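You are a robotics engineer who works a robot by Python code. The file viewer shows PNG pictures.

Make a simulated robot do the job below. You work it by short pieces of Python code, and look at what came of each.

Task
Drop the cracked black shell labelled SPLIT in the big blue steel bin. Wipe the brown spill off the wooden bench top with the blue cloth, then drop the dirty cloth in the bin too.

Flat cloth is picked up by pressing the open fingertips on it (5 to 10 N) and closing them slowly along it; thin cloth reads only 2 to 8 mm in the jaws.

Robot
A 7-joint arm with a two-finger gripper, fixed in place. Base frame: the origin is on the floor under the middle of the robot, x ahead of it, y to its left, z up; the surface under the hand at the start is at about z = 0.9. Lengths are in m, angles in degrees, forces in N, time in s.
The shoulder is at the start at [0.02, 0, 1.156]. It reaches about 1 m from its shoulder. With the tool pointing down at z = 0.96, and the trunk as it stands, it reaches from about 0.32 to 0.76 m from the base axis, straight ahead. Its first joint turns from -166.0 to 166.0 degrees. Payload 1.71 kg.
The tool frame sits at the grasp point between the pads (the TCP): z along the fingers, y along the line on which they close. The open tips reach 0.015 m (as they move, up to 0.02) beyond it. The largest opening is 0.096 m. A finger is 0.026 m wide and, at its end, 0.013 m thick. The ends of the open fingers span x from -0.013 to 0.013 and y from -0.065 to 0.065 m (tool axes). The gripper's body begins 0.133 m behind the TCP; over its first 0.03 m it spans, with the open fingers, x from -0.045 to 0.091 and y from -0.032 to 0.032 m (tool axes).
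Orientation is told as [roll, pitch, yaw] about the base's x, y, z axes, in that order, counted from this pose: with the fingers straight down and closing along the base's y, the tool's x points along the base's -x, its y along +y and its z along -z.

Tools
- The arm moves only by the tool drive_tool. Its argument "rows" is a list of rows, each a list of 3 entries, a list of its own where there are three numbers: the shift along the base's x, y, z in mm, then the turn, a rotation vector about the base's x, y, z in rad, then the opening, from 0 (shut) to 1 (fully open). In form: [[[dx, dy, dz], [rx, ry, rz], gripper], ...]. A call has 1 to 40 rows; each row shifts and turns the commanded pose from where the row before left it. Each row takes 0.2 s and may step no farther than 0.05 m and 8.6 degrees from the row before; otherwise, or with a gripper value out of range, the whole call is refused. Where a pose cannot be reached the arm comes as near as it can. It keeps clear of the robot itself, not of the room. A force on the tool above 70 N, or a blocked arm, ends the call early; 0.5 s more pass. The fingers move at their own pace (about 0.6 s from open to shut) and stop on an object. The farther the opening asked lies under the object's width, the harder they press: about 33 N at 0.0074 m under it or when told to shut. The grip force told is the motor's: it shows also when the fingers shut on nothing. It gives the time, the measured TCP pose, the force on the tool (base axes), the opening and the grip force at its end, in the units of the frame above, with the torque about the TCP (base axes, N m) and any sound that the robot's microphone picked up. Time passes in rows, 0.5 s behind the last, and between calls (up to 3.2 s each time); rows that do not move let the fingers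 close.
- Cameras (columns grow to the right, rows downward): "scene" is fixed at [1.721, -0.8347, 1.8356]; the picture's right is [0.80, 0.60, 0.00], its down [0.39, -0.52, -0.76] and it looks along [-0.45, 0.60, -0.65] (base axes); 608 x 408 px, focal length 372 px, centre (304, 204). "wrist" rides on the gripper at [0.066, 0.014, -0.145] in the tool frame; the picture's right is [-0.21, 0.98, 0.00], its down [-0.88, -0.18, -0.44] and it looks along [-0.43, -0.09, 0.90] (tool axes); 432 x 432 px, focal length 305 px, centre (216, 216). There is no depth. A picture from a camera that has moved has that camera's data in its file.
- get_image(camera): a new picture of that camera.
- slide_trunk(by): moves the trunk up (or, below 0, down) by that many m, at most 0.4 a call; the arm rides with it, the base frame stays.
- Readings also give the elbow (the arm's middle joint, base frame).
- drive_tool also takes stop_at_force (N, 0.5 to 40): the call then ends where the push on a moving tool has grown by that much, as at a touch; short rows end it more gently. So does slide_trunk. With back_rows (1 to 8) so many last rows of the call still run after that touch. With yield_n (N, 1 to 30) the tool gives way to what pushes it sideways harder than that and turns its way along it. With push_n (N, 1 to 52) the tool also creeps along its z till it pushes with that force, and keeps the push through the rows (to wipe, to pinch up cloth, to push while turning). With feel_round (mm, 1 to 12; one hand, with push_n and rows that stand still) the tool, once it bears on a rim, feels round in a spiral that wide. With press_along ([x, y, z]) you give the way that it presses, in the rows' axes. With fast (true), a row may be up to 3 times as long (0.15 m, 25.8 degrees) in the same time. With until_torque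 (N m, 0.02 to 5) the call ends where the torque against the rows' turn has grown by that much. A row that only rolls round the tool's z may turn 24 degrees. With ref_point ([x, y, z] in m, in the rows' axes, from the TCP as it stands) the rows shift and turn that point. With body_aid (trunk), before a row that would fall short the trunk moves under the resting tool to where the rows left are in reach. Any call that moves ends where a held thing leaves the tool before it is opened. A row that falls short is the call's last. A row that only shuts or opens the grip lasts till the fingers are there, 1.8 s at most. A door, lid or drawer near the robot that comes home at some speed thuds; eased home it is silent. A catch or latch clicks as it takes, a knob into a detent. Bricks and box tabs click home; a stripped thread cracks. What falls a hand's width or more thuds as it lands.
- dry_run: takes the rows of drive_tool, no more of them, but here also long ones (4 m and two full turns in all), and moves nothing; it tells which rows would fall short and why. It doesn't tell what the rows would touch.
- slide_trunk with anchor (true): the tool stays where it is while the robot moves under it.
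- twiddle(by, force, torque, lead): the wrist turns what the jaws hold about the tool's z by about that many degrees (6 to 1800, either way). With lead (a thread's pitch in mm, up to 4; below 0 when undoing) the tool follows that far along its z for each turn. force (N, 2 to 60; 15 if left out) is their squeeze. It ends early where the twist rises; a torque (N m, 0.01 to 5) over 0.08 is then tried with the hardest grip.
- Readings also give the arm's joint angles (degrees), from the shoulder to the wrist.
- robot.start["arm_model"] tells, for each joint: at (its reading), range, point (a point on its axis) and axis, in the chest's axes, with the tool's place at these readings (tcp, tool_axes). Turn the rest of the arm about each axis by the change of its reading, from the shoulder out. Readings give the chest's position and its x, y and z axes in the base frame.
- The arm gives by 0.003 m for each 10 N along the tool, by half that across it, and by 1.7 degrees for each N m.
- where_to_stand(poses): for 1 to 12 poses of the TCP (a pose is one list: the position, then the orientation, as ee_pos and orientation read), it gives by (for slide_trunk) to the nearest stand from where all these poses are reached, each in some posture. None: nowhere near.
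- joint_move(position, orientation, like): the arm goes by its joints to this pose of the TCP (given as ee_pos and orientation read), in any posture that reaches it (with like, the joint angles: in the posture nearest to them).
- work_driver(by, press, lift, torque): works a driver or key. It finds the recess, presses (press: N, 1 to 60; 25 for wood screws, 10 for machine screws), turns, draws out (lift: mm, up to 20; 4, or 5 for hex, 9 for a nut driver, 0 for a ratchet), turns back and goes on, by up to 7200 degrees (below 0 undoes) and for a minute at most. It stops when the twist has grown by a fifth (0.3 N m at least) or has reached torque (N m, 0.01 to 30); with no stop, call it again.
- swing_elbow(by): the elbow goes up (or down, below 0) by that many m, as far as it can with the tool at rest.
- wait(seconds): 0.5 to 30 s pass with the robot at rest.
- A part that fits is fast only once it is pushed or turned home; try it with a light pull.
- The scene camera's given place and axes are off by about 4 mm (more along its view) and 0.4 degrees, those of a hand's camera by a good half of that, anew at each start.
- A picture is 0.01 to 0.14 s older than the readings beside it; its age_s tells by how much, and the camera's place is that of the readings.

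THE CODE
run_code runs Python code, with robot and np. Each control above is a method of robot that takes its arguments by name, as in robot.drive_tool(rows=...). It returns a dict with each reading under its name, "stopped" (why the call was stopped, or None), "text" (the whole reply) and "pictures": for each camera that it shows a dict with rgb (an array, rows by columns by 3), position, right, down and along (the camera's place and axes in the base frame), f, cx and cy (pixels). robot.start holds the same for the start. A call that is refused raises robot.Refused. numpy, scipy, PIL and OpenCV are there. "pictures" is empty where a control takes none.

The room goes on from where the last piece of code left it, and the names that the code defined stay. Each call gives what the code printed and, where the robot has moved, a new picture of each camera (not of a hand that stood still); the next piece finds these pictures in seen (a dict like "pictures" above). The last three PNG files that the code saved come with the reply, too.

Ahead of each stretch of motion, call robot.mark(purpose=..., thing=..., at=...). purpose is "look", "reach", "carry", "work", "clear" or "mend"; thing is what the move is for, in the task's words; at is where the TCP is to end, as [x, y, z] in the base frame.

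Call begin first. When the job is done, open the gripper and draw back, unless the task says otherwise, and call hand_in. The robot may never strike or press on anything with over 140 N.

Request:
begin()

```text
The code runs in /workdir/runs/start0.
clock: 0.0
ee_pos: [0.4314, 0.2596, 1.216]
orientation: [0.0, 0.1, 0.0]
wrist_force: [-0.6, -0.8, -0.4]
wrist_torque: [-0.02, 0.0, 0.0]
gripper_width: 0.096
grasp_force: 0.1
joint angles: [-31.8, 13.3, 2.2, 93.1, -1.0, 72.8, 34.3]
elbow: [0.1321, 0.0688, 1.5397]
trunk travel left (down, up): [-0.235, 0.15]
chest position: [0.0177, -0.0012, 1.1561]
chest axes: [[0.9999, 0.0, -0.0166], [-0.0001, 1.0, 0.0], [0.0166, 0.0001, 0.9999]]
at 0 s; pictures: scene, wrist
```

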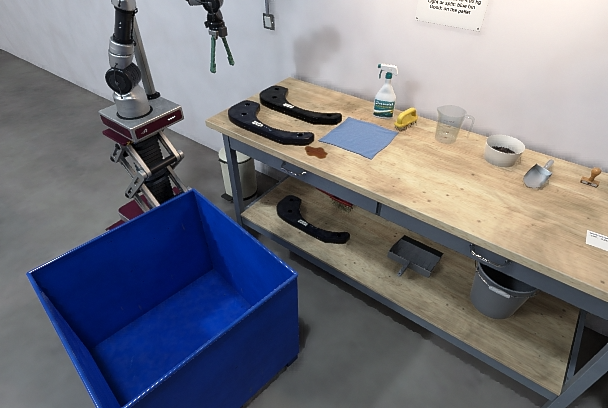

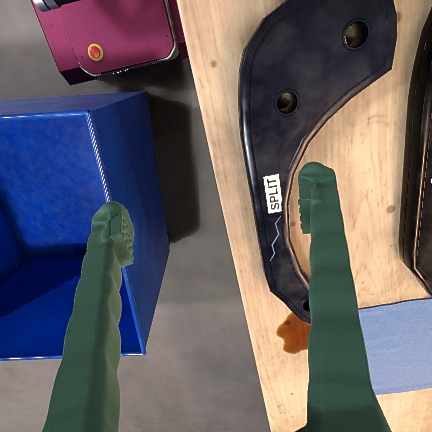

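```python
from PIL import Image
import cv2
S=robot.start
print(S.keys())
for k,p in S['pictures'].items():
    print(k,{a:b for a,b in p.items() if a!='rgb'})
print(S['arm_model'])
def save(p,name,box=None,sc=3):
    im=Image.fromarray(np.asarray(p['rgb']).astype(np.uint8))
    if box: im=im.crop(box)
    im=im.resize((int(im.width*sc),int(im.height*sc)),Image.LANCZOS); im.save(name)
P0=S['pictures']
save(P0['scene'],'a.png',(190,50,440,200),5)
save(P0['wrist'],'b.png',None,2.5)
save(P0['scene'],'c.png',None,2)
```

```text
dict_keys(['stopped', 'text', 'clock', 'ee_pos', 'orientation', 'wrist_force', 'wrist_torque', 'gripper_width', 'grasp_force', 'joint angles', 'elbow', 'trunk travel left (down, up)', 'chest position', 'chest axes', 'pictures', 'arm_model'])
scene {'position': array([ 1.721 , -0.8347,  1.8356]), 'right': array([0.7991, 0.6012, 0.    ]), 'down': array([ 0.3936, -0.5232, -0.7558]), 'along': array([-0.4544,  0.604 , -0.6548]), 'f': 372.4, 'cx': 304.0, 'cy': 204.0, 'age_s': 0.102}
wrist {'position': array([0.3636, 0.2708, 1.3617]), 'right': array([0.2055, 0.9787, 0.0014]), 'down': array([ 0.8767, -0.1848,  0.444 ]), 'along': array([ 0.4348, -0.09  , -0.896 ]), 'f': 304.9, 'cx': 216.0, 'cy': 216.0, 'age_s': 0.079}
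{'at': [-31.81, 13.34, 2.24, 93.12, -1.05, 72.79, 34.28], 'range': [[-164.0, 164.0], [-84.0, 118.0], [-147.0, 147.0], [2.0, 147.0], [-164.0, 164.0], [-115.0, 115.0], [-172.0, 172.0]], 'point': [[0.0036, 0.0, -0.1689], [0.0008, -0.0001, 0.0005], [0.0225, 0.0146, 0.1184], [0.1044, 0.0699, 0.3851], [0.1992, 0.1339, 0.393], [0.3824, 0.2574, 0.3311], [0.3847, 0.2574, 0.2612]], 'axis': [[0.0166, 0.0, -0.9999], [-0.5271, 0.8498, -0.0087], [0.1798, 0.1215, 0.9762], [-0.5592, 0.8291, -0.0002], [0.7984, 0.5384, -0.2698], [-0.5632, 0.8262, -0.0178], [0.0325, 0.0005, -0.9995]], 'slides': [False, False, False, False, False, False, False], 'tcp': [0.3908, 0.2575, 0.0743], 'tool_axes': [[-0.9995, -0.0002, -0.0325], [-0.0002, 1.0, 0.0005], [0.0325, 0.0005, -0.9995]]}
at 0 s; pictures: a.png, b.png, c.png
```

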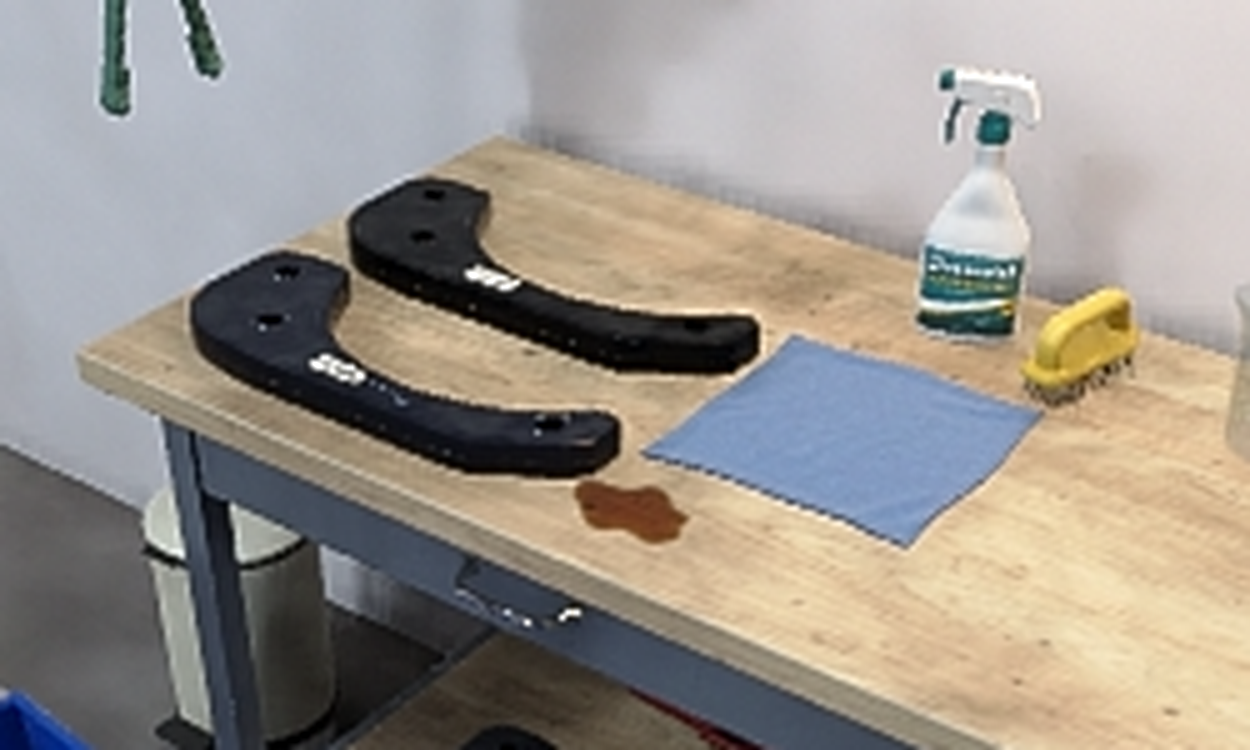

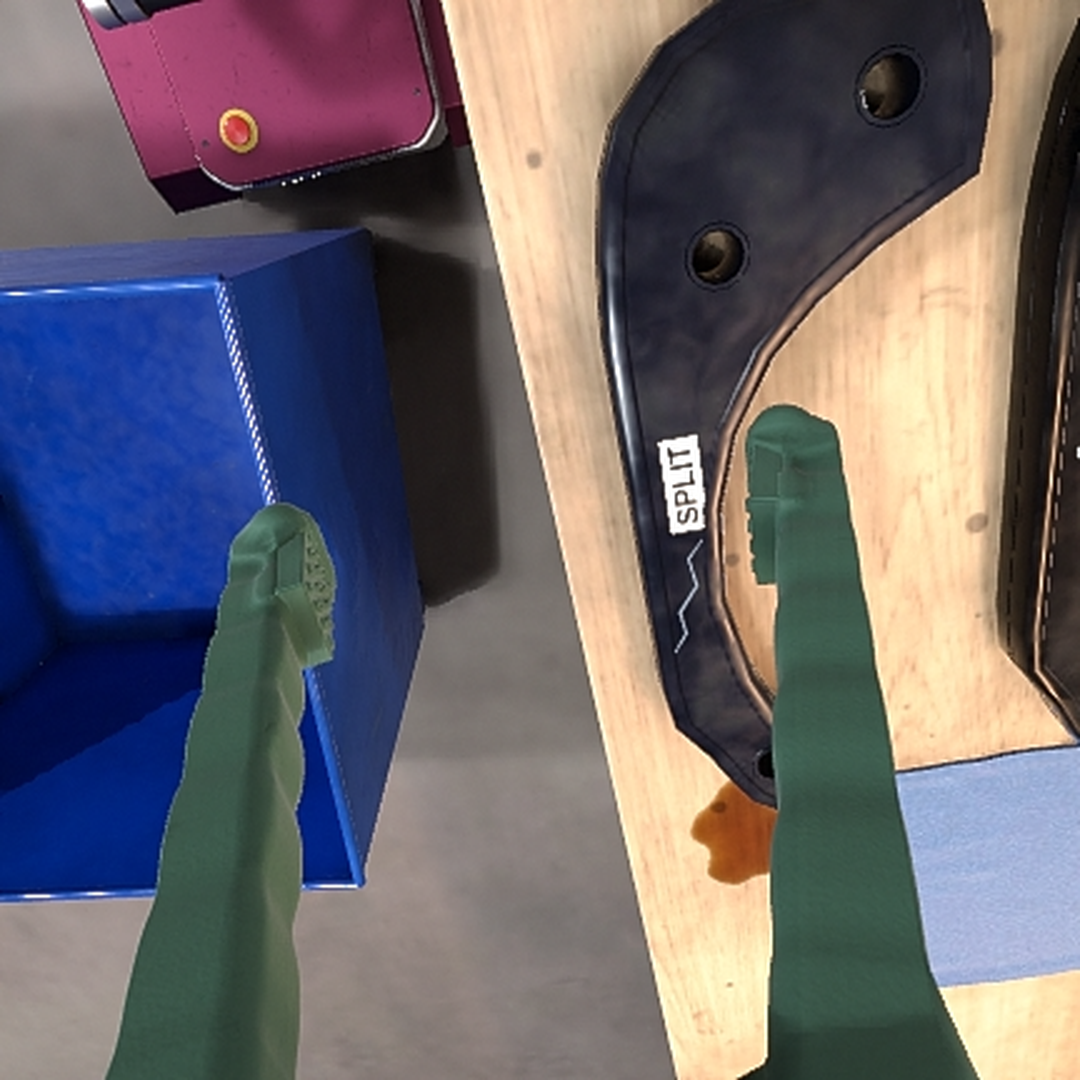

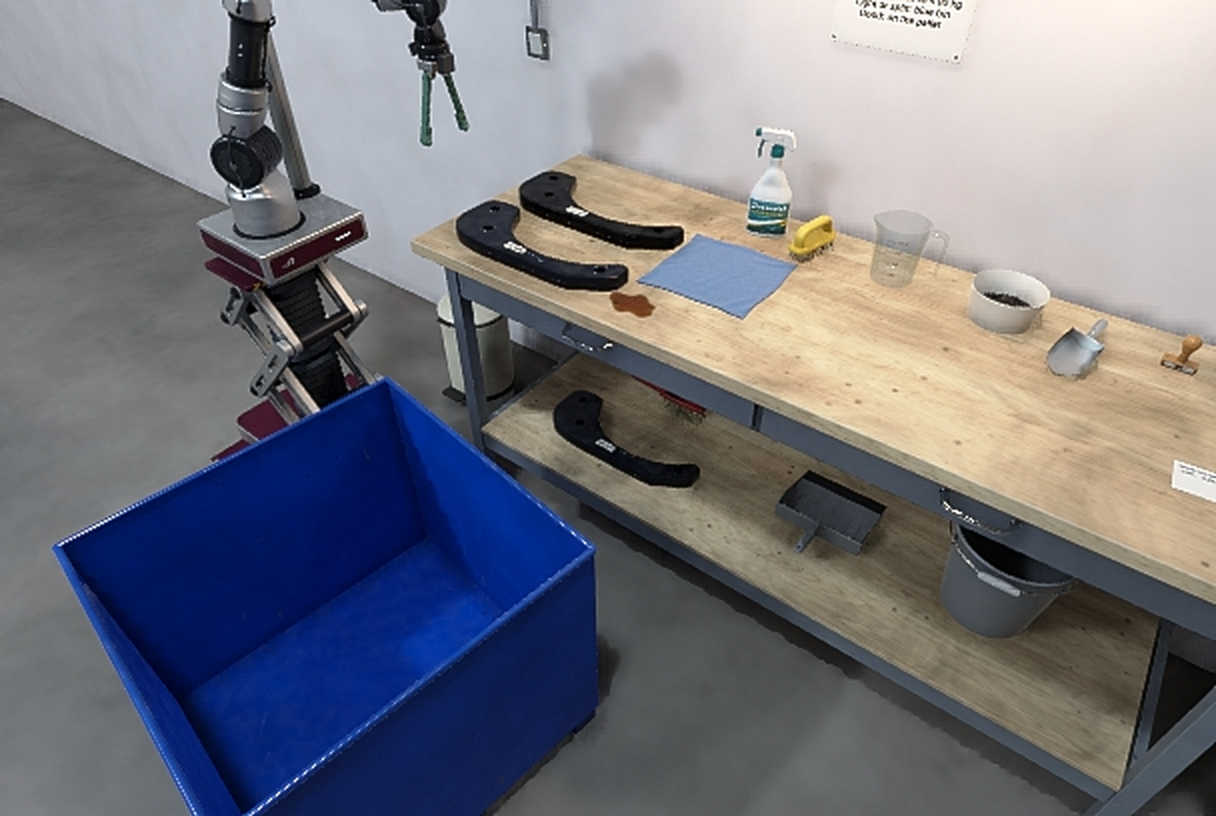

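```python
def ray(p,u,v):
    d=np.array(p['along'])+np.array(p['right'])*(u-p['cx'])/p['f']+np.array(p['down'])*(v-p['cy'])/p['f']
    return np.array(p['position']),d/np.linalg.norm(d)
def onz(p,u,v,z):
    o,d=ray(p,u,v); return o+d*(z-o[2])/d[2]
def tri(*obs):
    A=np.zeros((3,3));b=np.zeros(3);R=[]
    for p,u,v in obs:
        o,d=ray(p,u,v);M=np.eye(3)-np.outer(d,d);A+=M;b+=M@o;R.append((M,o))
    x=np.linalg.solve(A,b); return x.round(4),[round(float(np.linalg.norm(M@(x-o))),4) for M,o in R]
def proj(p,X):
    d=np.asarray(X)-np.array(p['position']);z=d@np.array(p['along'])
    return np.stack([p['cx']+p['f']*(d@np.array(p['right']))/z,p['cy']+p['f']*(d@np.array(p['down']))/z],-1)
sc,w0=P0['scene'],P0['wrist']
A=lambda x,y:(sc,190+x/5,50+y/5)
B=lambda x,y:(w0,x/2.5,y/2.5)
C=lambda x,y:(sc,x/2,y/2)
print('hole1',tri(A(287,272),B(890,86)))
print('hole2',tri(A(269,320),B(717,256)))
print('label',tri(A(337,370),B(683,485)))
print('bin corner near',tri(C(386,378),B(220,280)))
print('bin corner far',tri(C(594,549),B(360,885)))
for n,a in dict(c1=(643,455),c2=(795,335),c3=(1045,412),c4=(907,547),spill=(632,512),s1=(577,488),s2=(688,518),s3=(660,543),edge0=(78,355),edge1=(1040,748)).items():
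    print(n,onz(*A(*a),0.9).round(3))
for n,a in dict(e0=(442,0),e1=(675,1075),sp1=(692,830),sp2=(735,883),sp3=(728,782),cl1=(900,772),cl2=(1078,745),cl3=(945,985),cl4=(1078,970)).items():
    print(n,onz(*B(*a),0.9).round(3))
def ortho(p,x0,x1,y0,y1,z,res=0.0006):
    xs=np.arange(x0,x1,res);ys=np.arange(y1,y0,-res)
    X,Y=np.meshgrid(xs,ys);uv=proj(p,np.stack([X,Y,np.full_like(X,z)],-1)).astype(np.float32)
    im=cv2.remap(np.asarray(p['rgb']).astype(np.uint8),uv[...,0]-.5,uv[...,1]-.5,cv2.INTER_CUBIC)
    return im
def grid(im,x0,x1,y0,y1,res=0.0006,st=0.05):
    im=im.copy()
    for x in np.arange(np.ceil(x0/st)*st,x1,st):
        c=int((x-x0)/res);cv2.line(im,(c,0),(c,im.shape[0]),(0,255,0),1);cv2.putText(im,'%.2f'%x,(c+2,12),0,0.45,(255,0,0),1)
    for y in np.arange(np.ceil(y0/st)*st,y1,st):
        r=int((y1-y)/res);cv2.line(im,(0,r),(im.shape[1],r),(0,255,0),1);cv2.putText(im,'%.2f'%y,(2,r-2),0,0.45,(255,0,0),1)
    return im
def so(p,name,box,z,res=0.0006,st=0.05):
    Image.fromarray(grid(ortho(p,*box,z,res),*box,res,st)).save(name)
so(sc,'a.png',(0.2,1.1,0.15,0.8),0.9,0.0008)
so(w0,'b.png',(0.2,1.1,0.15,0.8),0.9,0.0008)
```

```text
hole1 (array([0.3703, 0.4493, 0.9383]), [0.0078, 0.0078])
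hole2 (array([0.4304, 0.3593, 0.939 ]), [0.0077, 0.0077])
label (array([0.5556, 0.3254, 0.9381]), [0.0071, 0.0071])
bin corner near (array([ 0.4   , -0.0103,  0.6767]), [0.0063, 0.0063])
bin corner far (array([ 1.1429, -0.1237,  0.6751]), [0.0077, 0.0077])
c1 [0.852 0.437 0.9  ]
c2 [0.841 0.728 0.9  ]
c3 [1.122 0.741 0.9  ]
c4 [1.129 0.451 0.9  ]
spill [0.901 0.35  0.9  ]
s1 [0.836 0.352 0.9  ]
s2 [0.947 0.373 0.9  ]
s3 [0.95  0.324 0.9  ]
edge0 [0.272 0.246 0.9  ]
edge1 [1.348 0.269 0.9  ]
e0 [0.282 0.238 0.9  ]
e1 [1.222 0.234 0.9  ]
sp1 [0.878 0.293 0.9  ]
sp2 [0.949 0.322 0.9  ]
sp3 [0.831 0.328 0.9  ]
cl1 [0.849 0.463 0.9  ]
cl2 [0.849 0.599 0.9  ]
cl3 [1.13  0.505 0.9  ]
cl4 [1.133 0.626 0.9  ]
at 0 s; pictures: a.png, b.png
```

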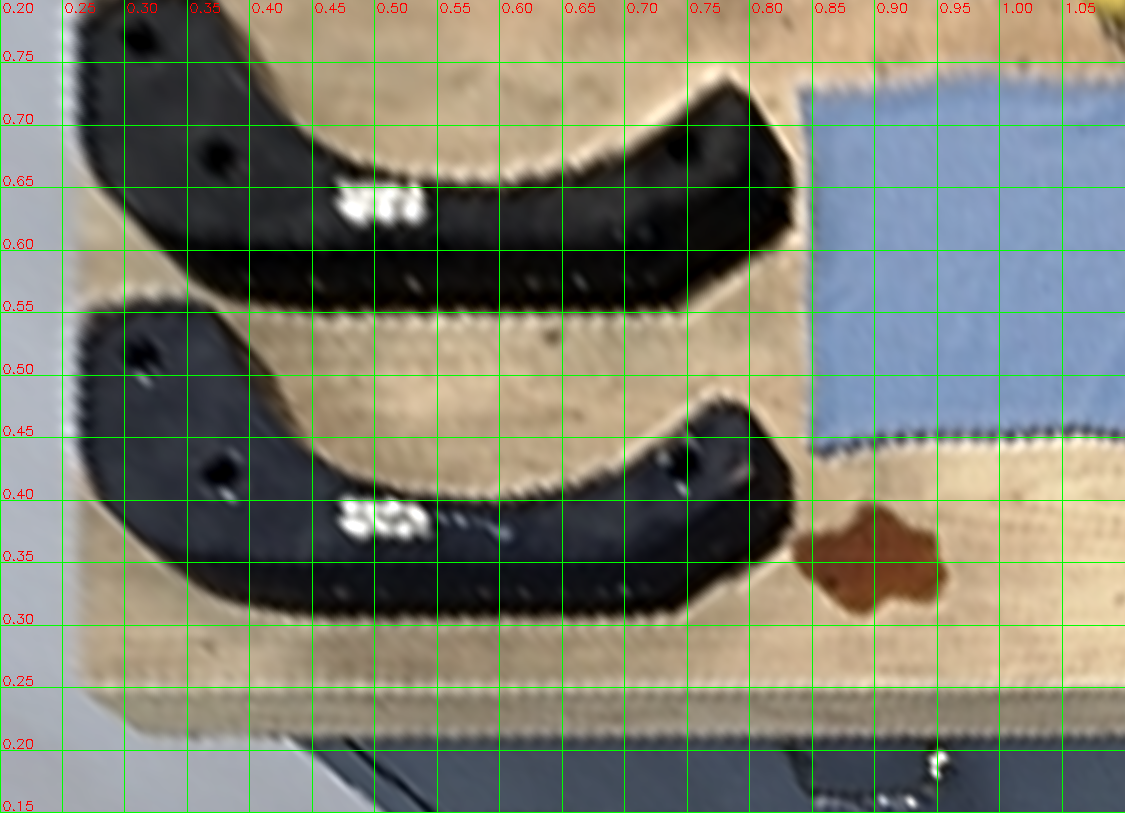

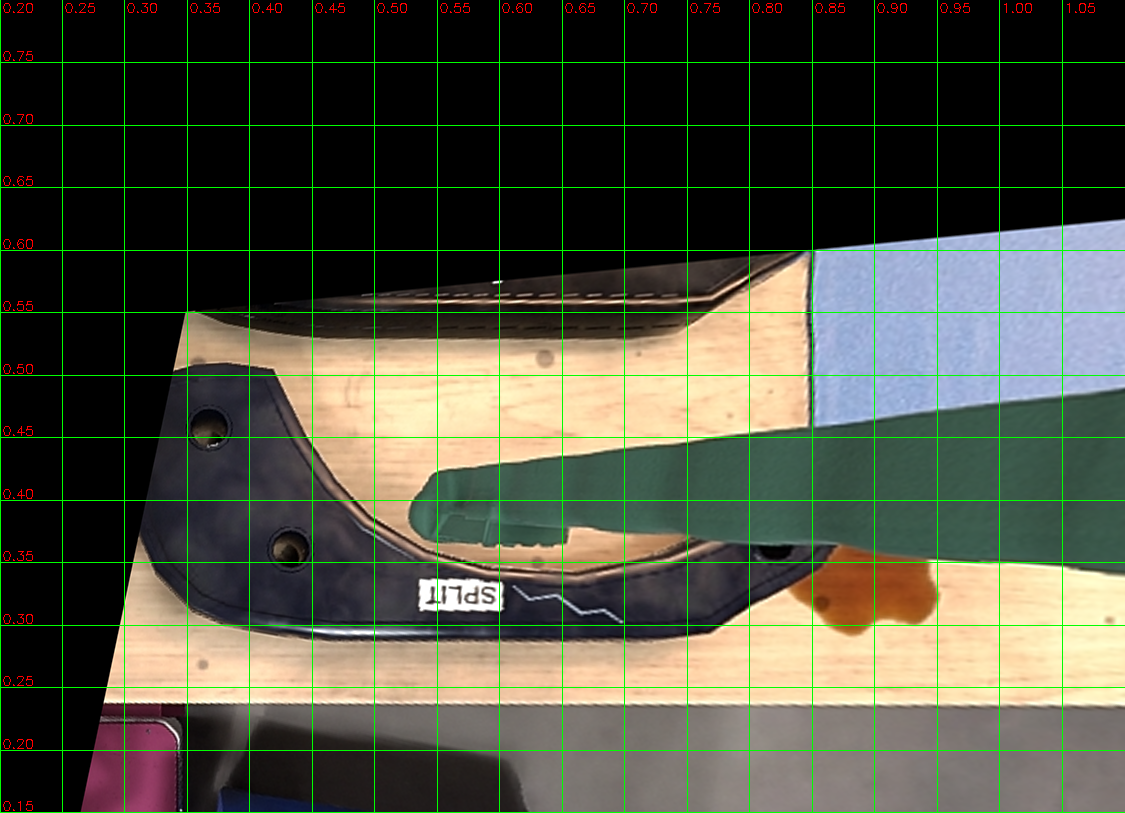

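```python
from scipy.spatial.transform import Rotation as Rot
from scipy.optimize import least_squares
AM=S['arm_model']
q0=np.array(AM['at']);PT=np.array(AM['point']);AX=np.array(AM['axis']);AX/=np.linalg.norm(AX,axis=1)[:,None]
RNG=np.array(AM['range'])
CH=np.array(S['chest position']);CR=np.array(S['chest axes']).T
def fk(q,ch=None,cr=None):
    ch=CH if ch is None else ch; cr=CR if cr is None else cr
    R=np.eye(3);t=np.zeros(3);pts=[]
    for i in range(7):
        pts.append(R@PT[i]+t)
        Ri=Rot.from_rotvec(AX[i]*np.radians(q[i]-q0[i])).as_matrix()
        t=t+R@(PT[i]-Ri@PT[i]);R=R@Ri
    p=R@np.array(AM['tcp'])+t;T=R@np.array(AM['tool_axes']).T
    return ch+cr@p,cr@T,np.array([ch+cr@a for a in pts])
print(fk(q0))
for e in (2,5,10,15,20,25,30,40):
    q=q0.copy();q[3]=e;p,T,pts=fk(q);print(e,np.linalg.norm(pts[5]-pts[1]),np.linalg.norm(p-pts[5]))
R0=np.diag([-1.,1,-1])
def ori2R(o): return Rot.from_euler('xyz',o,degrees=True).as_matrix()@R0
def R2ori(R): return Rot.from_matrix(R@R0.T).as_euler('xyz',degrees=True)
for name,xy in dict(corner=(0.865,0.44),grasp=(0.885,0.46),spillc=(0.89,0.335),spillfar=(0.95,0.33),far2=(0.97,0.33)).items():
    yaw=np.degrees(np.arctan2(xy[1],xy[0]-0.018))
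    for tilt in (30,40,45,50,55,60,65,70,75):
        r=robot.where_to_stand(poses=[[xy[0],xy[1],0.915,0,-tilt,yaw]])
        print(name,tilt,r['text'][:150])
```

```text
(array([0.40966855, 0.25630743, 1.22390529]), array([[-9.99939530e-01, -2.91680000e-04,  1.59050000e-02],
       [-2.03250000e-04,  1.00000005e+00,  4.00050000e-04],
       [-1.59050500e-02,  5.03270000e-04, -9.99939550e-01]]), array([[ 1.84959000e-02, -1.21689000e-03,  9.87157130e-01],
       [ 1.85082300e-02, -1.29995000e-03,  1.15658667e+00],
       [ 4.21617300e-02,  1.34118400e-02,  1.27411466e+00],
       [ 1.28475230e-01,  6.87385100e-02,  1.53942845e+00],
       [ 2.23390490e-01,  1.32739300e-01,  1.54575398e+00],
       [ 4.05532280e-01,  2.56233110e-01,  1.48081905e+00],
       [ 4.06671710e-01,  2.56226120e-01,  1.41088786e+00]]))
2 0.7412905040505057 0.2569331422985906
5 0.7427202764991805 0.25693239136932056
10 0.743980225346353 0.2569313253475784
15 0.743834523619789 0.2569305192905863
20 0.7422834521675431 0.25692999833535585
25 0.7393300315653382 0.25692977888750884
30 0.734980017775801 0.2569298681182042
40 0.7221268580749498 0.25693095408468625
corner 30 by: None
corner 40 by: None
corner 45 by: None
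corner 50 by: None
corner 55 by: None
corner 60 by: None
corner 65 by: None
corner 70 by: None
corner 75 by: -0.2
grasp 30 by: None
grasp 40 by: None
grasp 45 by: None
grasp 50 by: None
grasp 55 by: None
grasp 60 by: None
grasp 65 by: None
grasp 70 by: None
grasp 75 by: None
spillc 30 by: None
spillc 40 by: None
spillc 45 by: None
spillc 50 by: None
spillc 55 by: None
spillc 60 by: None
spillc 65 by: -0.1
spillc 70 by: -0.1
spillc 75 by: -0.1
spillfar 30 by: None
spillfar 40 by: None
spillfar 45 by: None
spillfar 50 by: None
spillfar 55 by: None
spillfar 60 by: None
spillfar 65 by: None
spillfar 70 by: None
spillfar 75 by: None
far2 30 by: None
far2 40 by: None
far2 45 by: None
far2 50 by: None
far2 55 by: None
far2 60 by: None
far2 65 by: None
far2 70 by: None
far2 75 by: None
at 0 s; pictures: scene, wrist
```

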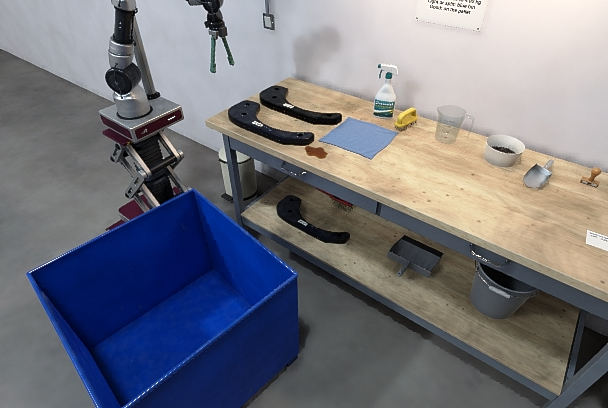

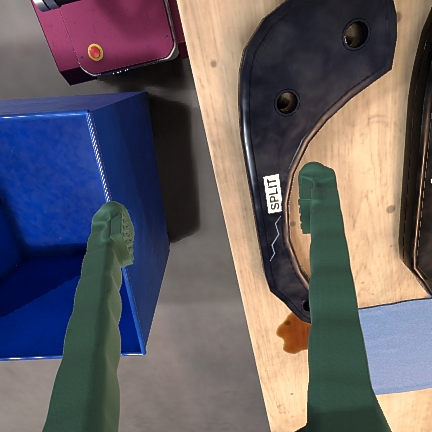

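```python
def avg(cam,n=8):
    ps=[robot.get_image(camera=cam)['pictures'][cam] for _ in range(n)]
    p=dict(ps[-1]);p['rgb']=np.mean([np.asarray(q['rgb'],float) for q in ps],0).round().astype(np.uint8);return p
sc=avg('scene');w0=avg('wrist')
ee=np.array(S['ee_pos'])
for s in(-1,1): print((proj(sc,ee+[0,s*0.057,-0.015])-[190,50])*5)
box=(0.25,0.9,0.2,0.6)
so(sc,'a.png',box,0.938);so(w0,'b.png',box,0.938)
save(sc,'c.png',(400,0,500,40),10)
```

```text
[104.63756337 117.32739447]
[198.72505073  78.36364413]
at 0 s; pictures: a.png, b.png, c.png
```

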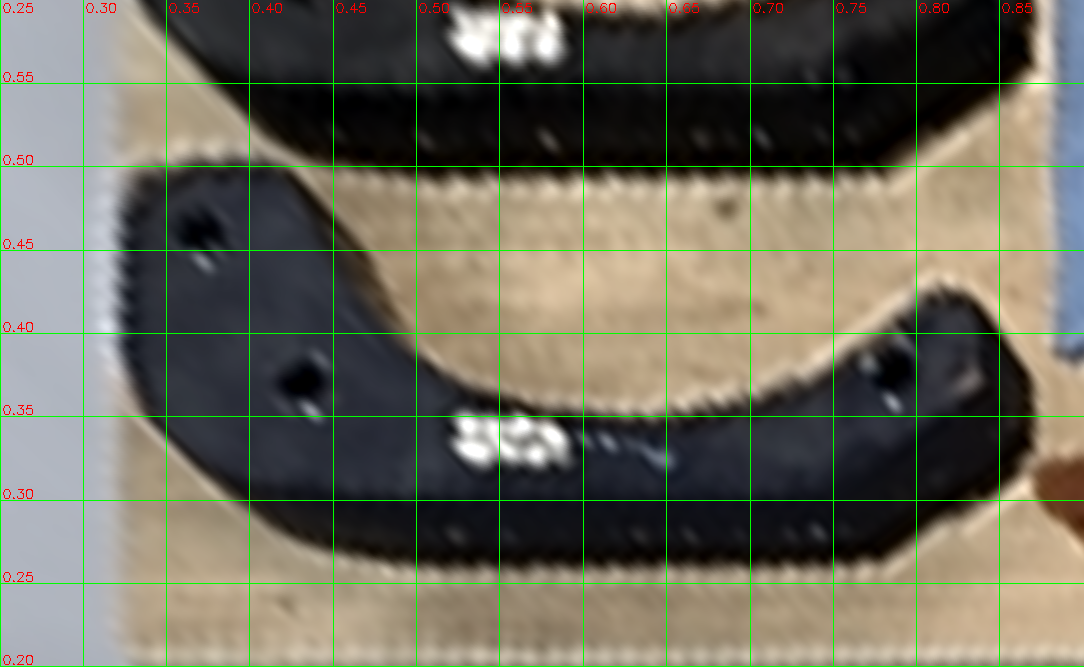

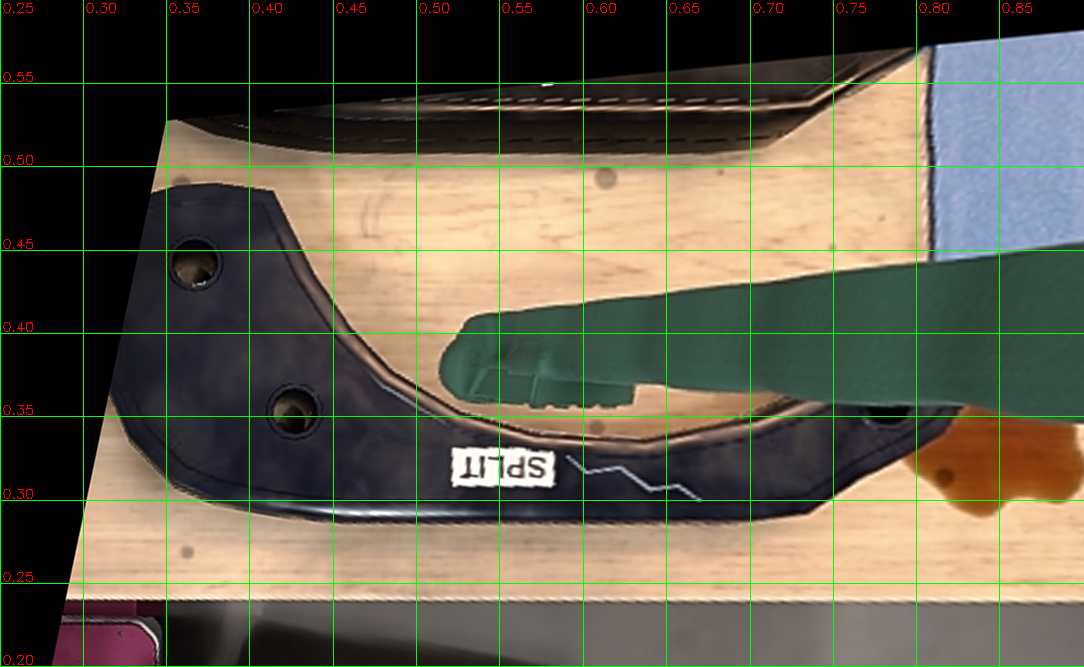

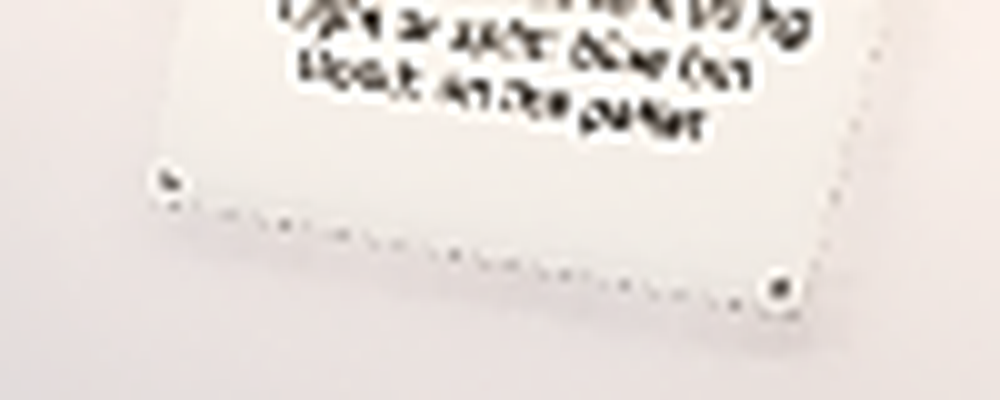

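```python
def fix(p):
    p=dict(p);p['cx']=304+2.7;p['cy']=204-0.5;return p
sc=fix(sc)
print('hole1',tri(A(287,272),B(890,86)));print('hole2',tri(A(269,320),B(717,256)));print('label',tri(A(337,370),B(683,485)))
b1=tri(C(386,378),B(220,280));b2=tri(C(594,549),B(360,885));print(b1,b2,onz(*C(55,545),b1[0][2]))
print('bin floor',onz(*C(428,538),0.1),onz(*C(428,538),0.05),onz(*C(428,538),0.15))
for n,a in dict(c1=(643,455),c2=(795,335),c3=(1045,412),c4=(907,547),spill=(632,512),s1=(577,488),s2=(688,518),s3=(660,543),edge0=(78,355),edge1=(1040,748)).items():
    print(n,onz(*A(*a),0.9).round(3))
poly=np.array([(0.415,0.485),(0.38,0.49),(0.33,0.48),(0.315,0.42),(0.316,0.365),(0.33,0.333),(0.355,0.305),(0.40,0.291),(0.45,0.286),(0.69,0.287),(0.735,0.292),(0.818,0.345),(0.835,0.375),(0.81,0.405),(0.73,0.36),(0.69,0.346),(0.635,0.336),(0.575,0.34),(0.53,0.352),(0.487,0.376),(0.46,0.403),(0.435,0.442)])
M=cv2.moments((poly*1000).astype(np.float32));print('centroid',M['m10']/M['m00'],M['m01']/M['m00'],M['m00'])
cur=dict(p=np.array(S['ee_pos']),R=ori2R(S['orientation']))
def tiltR(az,tilt,roll):
    return Rot.from_euler('z',az,degrees=True).as_matrix()@Rot.from_euler('y',-tilt,degrees=True).as_matrix()@Rot.from_euler('z',roll,degrees=True).as_matrix()@R0
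def longrows(wps,g=1):
    p,R=cur['p'],cur['R'];rows=[]
    for p2,R2 in wps:
        p2=np.array(p2,float);rows.append([((p2-p)*1000).tolist(),Rot.from_matrix(R2@R.T).as_rotvec().tolist(),g]);p,R=p2,R2
    return rows
for roll in (170,-170):
  for tilt in (55,60,65):
    r=robot.dry_run(rows=longrows([((0.55,0.3,1.1),tiltR(28,0,roll/2)),((0.6,0.32,1.1),tiltR(28,20,roll)),((0.86,0.455,1.02),tiltR(28,tilt,roll))]))
    print(roll,tilt,r['text'])
```

```text
hole1 (array([0.3665, 0.442 , 0.9404]), [0.0008, 0.0008])
hole2 (array([0.4261, 0.3535, 0.9399]), [0.0009, 0.0009])
label (array([0.5507, 0.32  , 0.9393]), [0.0006, 0.0006])
(array([ 0.396 , -0.0163,  0.6746]), [0.0, 0.0]) (array([ 1.1386, -0.1272,  0.6752]), [0.0024, 0.0024]) [ 0.28868806 -0.75243404  0.6746    ]
bin floor [ 0.43409099 -0.036403    0.1       ] [ 0.3970171  -0.01340528  0.05      ] [ 0.47116489 -0.05940073  0.15      ]
c1 [0.844 0.425 0.9  ]
c2 [0.833 0.715 0.9  ]
c3 [1.113 0.728 0.9  ]
c4 [1.122 0.44  0.9  ]
spill [0.893 0.339 0.9  ]
s1 [0.829 0.341 0.9  ]
s2 [0.94  0.362 0.9  ]
s3 [0.943 0.314 0.9  ]
edge0 [0.265 0.234 0.9  ]
edge1 [1.341 0.26  0.9  ]
centroid 510.94667798576023 357.91726581004883 47707.0
170 55 every row is in reach
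170 60 every row is in reach
170 65 every row is in reach
-170 55 every row is in reach
-170 60 every row is in reach
-170 65 every row is in reach
at 0 s; pictures: scene, wrist
```

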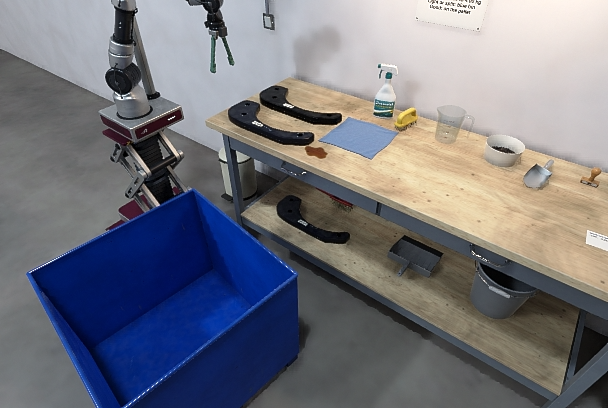

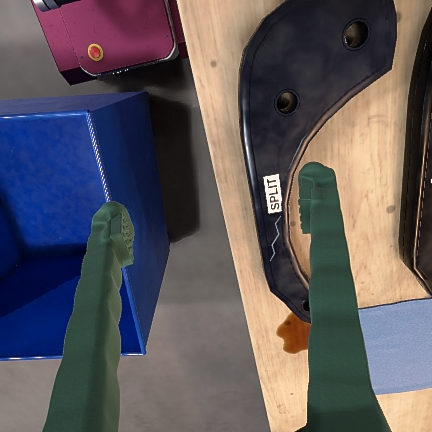

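```python
from scipy.interpolate import PchipInterpolator
from scipy.ndimage import gaussian_filter1d
def upd(r,show=True):
    cur['p']=np.array(r['ee_pos']);cur['R']=ori2R(r['orientation']);cur['r']=r
    if show: print(r['text'])
    return r
def path(wps,g,vmax=0.042,wmax=7.5,blend=0.8,ramp=2.5):
    # wps: (pos,R[,grip]); rounded corners, eased ends
    Ps=[cur['p']]+[np.array(w[0],float) for w in wps];Rs=[cur['R']]+[w[1] for w in wps]
    Gs=[g]+[w[2] if len(w)>2 else None for w in wps]
    for i in range(1,len(Gs)):
        if Gs[i] is None: Gs[i]=Gs[i-1]
    D=[];K=40
    for i in range(len(wps)):
        rv=Rot.from_matrix(Rs[i+1]@Rs[i].T).as_rotvec()
        n=max(2,int(K*max(np.linalg.norm(Ps[i+1]-Ps[i])/vmax,np.degrees(np.linalg.norm(rv))/wmax)))
        for s in (np.arange(n+(i==len(wps)-1))/n):
            q=(Rot.from_rotvec(rv*s)*Rot.from_matrix(Rs[i])).as_quat()
            if D and q@D[-1][3:7]<0:q=-q
            D.append(np.r_[Ps[i]+(Ps[i+1]-Ps[i])*s,q,Gs[i]+(Gs[i+1]-Gs[i])*s])
    D=np.array(D);pad=int(K*blend*2.2)
    D2=gaussian_filter1d(np.vstack([np.repeat(D[:1],pad,0),D,np.repeat(D[-1:],pad,0)]),K*blend,axis=0,mode='nearest',truncate=2.2)
    n=int(np.ceil((len(D2)-1.2*K)/K));idx=np.linspace(0.6*K,len(D2)-1-0.6*K,n+1).round().astype(int)
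    X=D2[idx];X[0]=D[0];X[-1]=D[-1];rows=[]
    for a,b in zip(X[:-1],X[1:]):
        rows.append([((b[:3]-a[:3])*1000).round(3).tolist(),(Rot.from_quat(b[3:7])*Rot.from_quat(a[3:7]).inv()).as_rotvec().round(5).tolist(),float(np.clip(round(b[7],3),0,1))])
    return rows
still=lambda g,n=1:[[[0,0,0],[0,0,0],g] for _ in range(n)]
Rg=ori2R([0,0,-12])
robot.mark(purpose='reach',thing='cracked black shell labelled SPLIT',at=[0.516,0.322,0.924])
rows=path([((0.516,0.322,1.05),Rg),((0.516,0.322,0.985),Rg)],1);print(len(rows))
r=upd(robot.drive_tool(rows=rows))
w1=avg('wrist',3)
so(w1,'a.png',(0.42,0.66,0.23,0.42),0.94,0.00025,0.01)
```

```text
9
clock: 3.0
ee_pos: [0.5137, 0.3196, 0.9854]
orientation: [0.2, -0.2, -11.7]
wrist_force: [0.1, -0.3, 0.0]
wrist_torque: [-0.02, 0.0, -0.02]
gripper_width: 0.096
grasp_force: 0.1
joint angles: [-34.4, 40.0, -0.7, 90.3, -0.1, 48.8, 45.7]
elbow: [0.2576, 0.1643, 1.4384]
joints allow a turn about the tool's z of: [170.0, -260.0]
trunk travel left (down, up): [-0.235, 0.15]
chest position: [0.0179, -0.0012, 1.1561]
chest axes: [[0.9999, 0.0, -0.0166], [0.0, 1.0, -0.0001], [0.0166, 0.0001, 0.9999]]
at 3 s; pictures: scene, wrist, a.png
```

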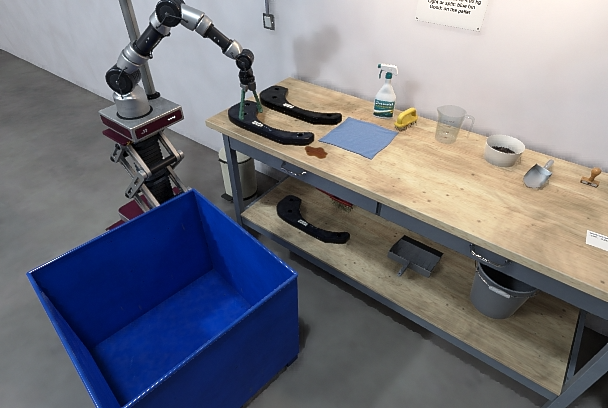

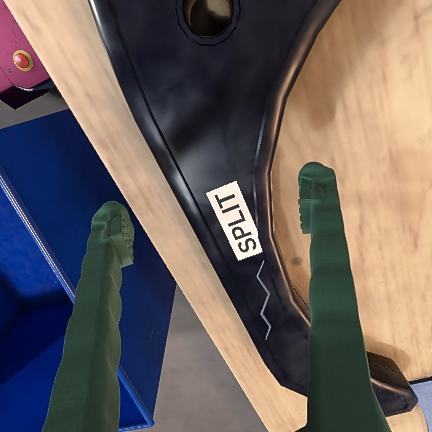

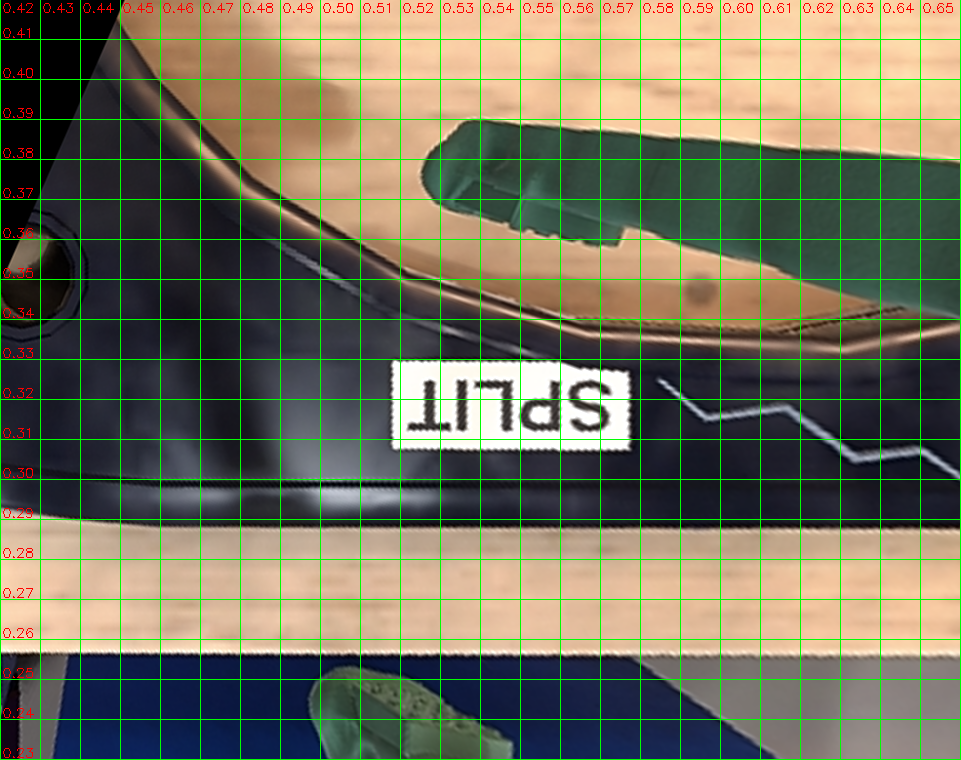

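```python
rows=path([((0.515,0.320,0.924),Rg)],1,vmax=0.025)
r=upd(robot.drive_tool(rows=rows+still(1)+still(0.8)+still(0.0)))
```

```text
clock: 5.2
ee_pos: [0.5141, 0.3195, 0.9248]
orientation: [-0.2, 0.1, -12.1]
wrist_force: [0.1, -1.0, -1.3]
mean force: [0.29, 0.49, 1.42]
wrist_torque: [0.5, -0.18, 0.23]
gripper_width: 0.0841
grasp_force: 31.6
joint angles: [-34.6, 45.5, -1.0, 91.4, 0.2, 42.5, 46.0]
elbow: [0.2799, 0.178, 1.4113]
joints allow a turn about the tool's z of: [170.0, -260.0]
trunk travel left (down, up): [-0.235, 0.15]
chest position: [0.018, -0.0013, 1.1561]
chest axes: [[0.9999, 0.0, -0.0167], [0.0, 1.0, 0.0001], [0.0167, -0.0001, 0.9999]]
at 5 s; pictures: scene, wrist
```

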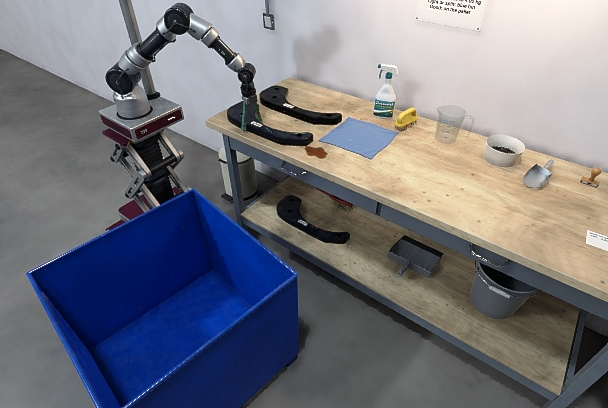

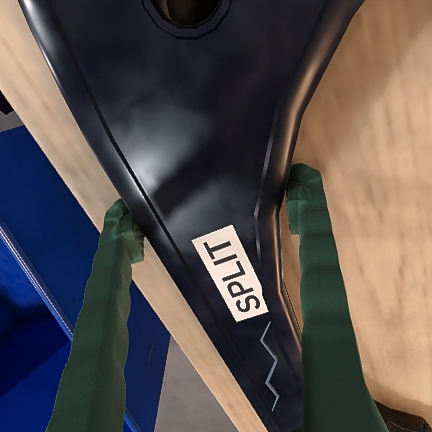

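```python
robot.mark(purpose='carry',thing='cracked black shell labelled SPLIT',at=[0.55,-0.36,0.5])
rows=path([((0.514,0.318,0.99),Rg)],0,vmax=0.016)
r=upd(robot.drive_tool(rows=rows))
save(r['pictures']['scene'] if r['pictures'] else robot.get_image(camera='scene')['pictures']['scene'],'a.png',(190,50,440,200),4)
```

```text
clock: 6.9
ee_pos: [0.5151, 0.3194, 0.9884]
orientation: [0.3, 0.1, -12.2]
wrist_force: [0.0, 0.6, -3.2]
wrist_torque: [-0.13, 0.01, -0.02]
gripper_width: 0.0837
grasp_force: 31.6
joint angles: [-34.4, 39.7, -0.8, 90.0, 0.3, 49.4, 45.7]
elbow: [0.2531, 0.16, 1.4396]
joints allow a turn about the tool's z of: [170.0, -260.0]
trunk travel left (down, up): [-0.235, 0.15]
chest position: [0.0181, -0.0012, 1.1561]
chest axes: [[0.9999, 0.0, -0.0168], [0.0, 1.0, -0.0001], [0.0168, 0.0001, 0.9999]]
at 7 s; pictures: scene, wrist, a.png
```

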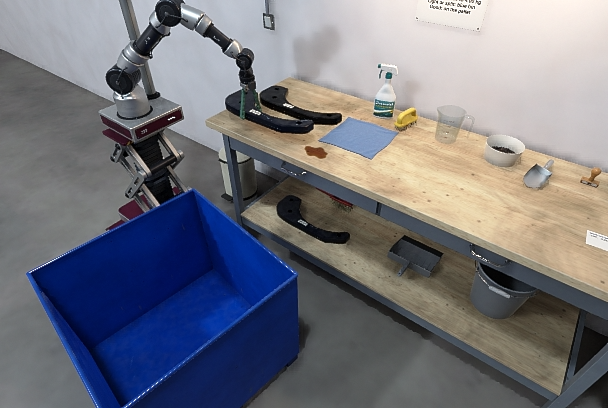

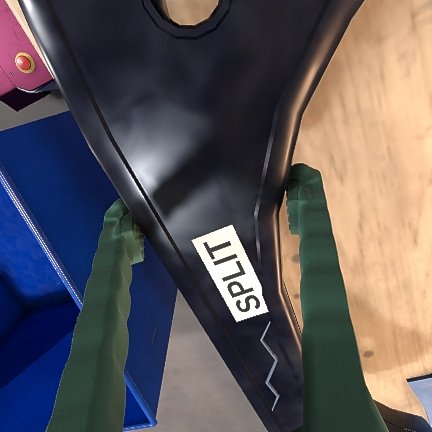

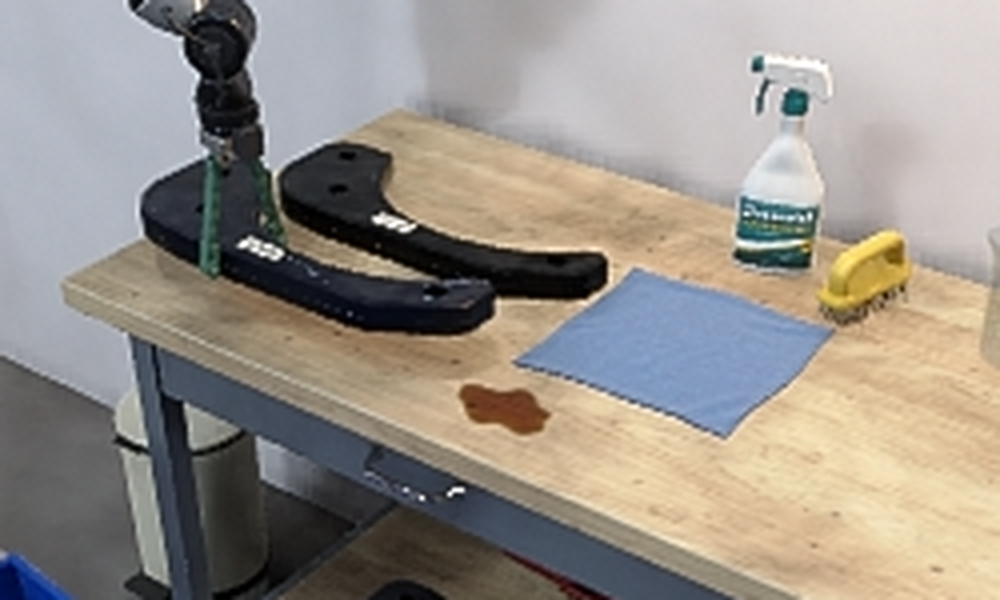

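```python
Rb=ori2R([0,0,-110.5])
rows=path([((0.56,0.05,1.0),ori2R([0,0,-50])),((0.55,-0.365,0.86),Rb),((0.55,-0.365,0.63),Rb)],0,vmax=0.04,blend=1.1)
d=robot.dry_run(rows=rows);print(len(rows),d['text'])
if 'every row' in d['text']:
    r=upd(robot.drive_tool(rows=rows))
    if not r['stopped']:
        r=upd(robot.slide_trunk(by=-0.11))
```

```text
28 every row is in reach
clock: 13.0
ee_pos: [0.5493, -0.366, 0.6297]
orientation: [-0.6, -0.3, -110.4]
wrist_force: [-0.4, 0.0, -3.1]
wrist_torque: [0.02, 0.14, 0.01]
gripper_width: 0.0837
grasp_force: 32.3
joint angles: [27.1, 86.9, -17.0, 58.5, 28.7, 37.9, 59.0]
elbow: [0.3738, -0.1949, 1.1413]
joints allow a turn about the tool's z of: [120.0, -270.0]
trunk travel left (down, up): [-0.235, 0.15]
chest position: [0.0182, -0.0014, 1.1561]
chest axes: [[0.9999, 0.0, -0.0169], [0.0, 1.0, 0.0001], [0.0169, -0.0001, 0.9999]]
clock: 14.9
ee_pos: [0.5494, -0.3658, 0.5218]
orientation: [-0.6, -0.2, -110.4]
wrist_force: [-0.3, -0.3, -2.5]
wrist_torque: [0.0, 0.08, 0.0]
gripper_width: 0.0837
grasp_force: 32.5
joint angles: [27.0, 86.9, -17.2, 58.0, 28.6, 38.5, 59.3]
elbow: [0.3743, -0.1962, 1.0303]
trunk travel left (down, up): [-0.125, 0.26]
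chest position: [0.0186, 0.0004, 1.0451]
chest axes: [[0.9999, 0.0, -0.0168], [0.0, 1.0, 0.0001], [0.0168, -0.0001, 0.9999]]
at 15 s; pictures: scene, wrist
```

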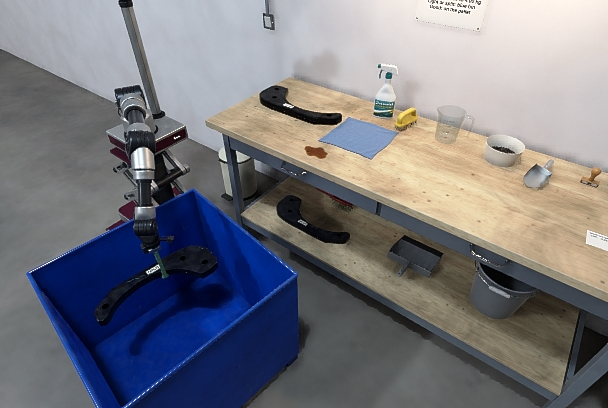

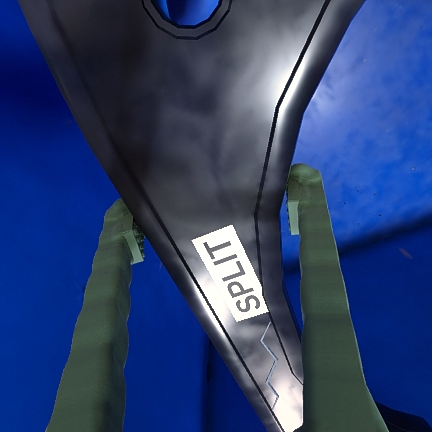

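```python
robot.mark(purpose='clear',thing='cracked black shell labelled SPLIT',at=cur['p'].tolist())
r=upd(robot.drive_tool(rows=still(1,2)))
s1=fix(avg('scene',8))
so(s1,'a.png',(0.7,1.2,0.2,0.78),0.9,0.0006,0.05)
for roll in (-170,-180):
  for tilt in (55,60,65,68):
    r=robot.dry_run(rows=longrows([((0.55,-0.33,0.9),Rb),((0.66,0.05,1.02),tiltR(5,25,-140)),((0.80,0.42,1.0),tiltR(28,tilt-5,roll)),((0.86,0.455,0.92),tiltR(28,tilt,roll))]))
    print(roll,tilt,r['text'])
```

```text
clock: 15.7
ee_pos: [0.5493, -0.3653, 0.5213]
orientation: [-0.4, 0.1, -110.3]
wrist_force: [1.2, 0.4, 0.3]
mean force: [-0.4, 0.19, -0.81]
wrist_torque: [-0.01, 0.0, -0.01]
gripper_width: 0.0959
grasp_force: 0.1
joint angles: [27.3, 86.9, -16.8, 58.1, 28.7, 38.3, 58.9]
elbow: [0.3737, -0.198, 1.0308]
joints allow a turn about the tool's z of: [120.0, -270.0]
trunk travel left (down, up): [-0.125, 0.26]
chest position: [0.0186, 0.0005, 1.0452]
chest axes: [[0.9999, 0.0, -0.0167], [0.0, 1.0, 0.0], [0.0167, 0.0, 0.9999]]
heard: thud
-170 55 every row is in reach
-170 60 every row is in reach
-170 65 every row is in reach
-170 68 every row is in reach
-180 55 every row is in reach
-180 60 every row is in reach
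-180 65 every row is in reach
-180 68 every row is in reach
at 16 s; pictures: scene, wrist, a.png
```

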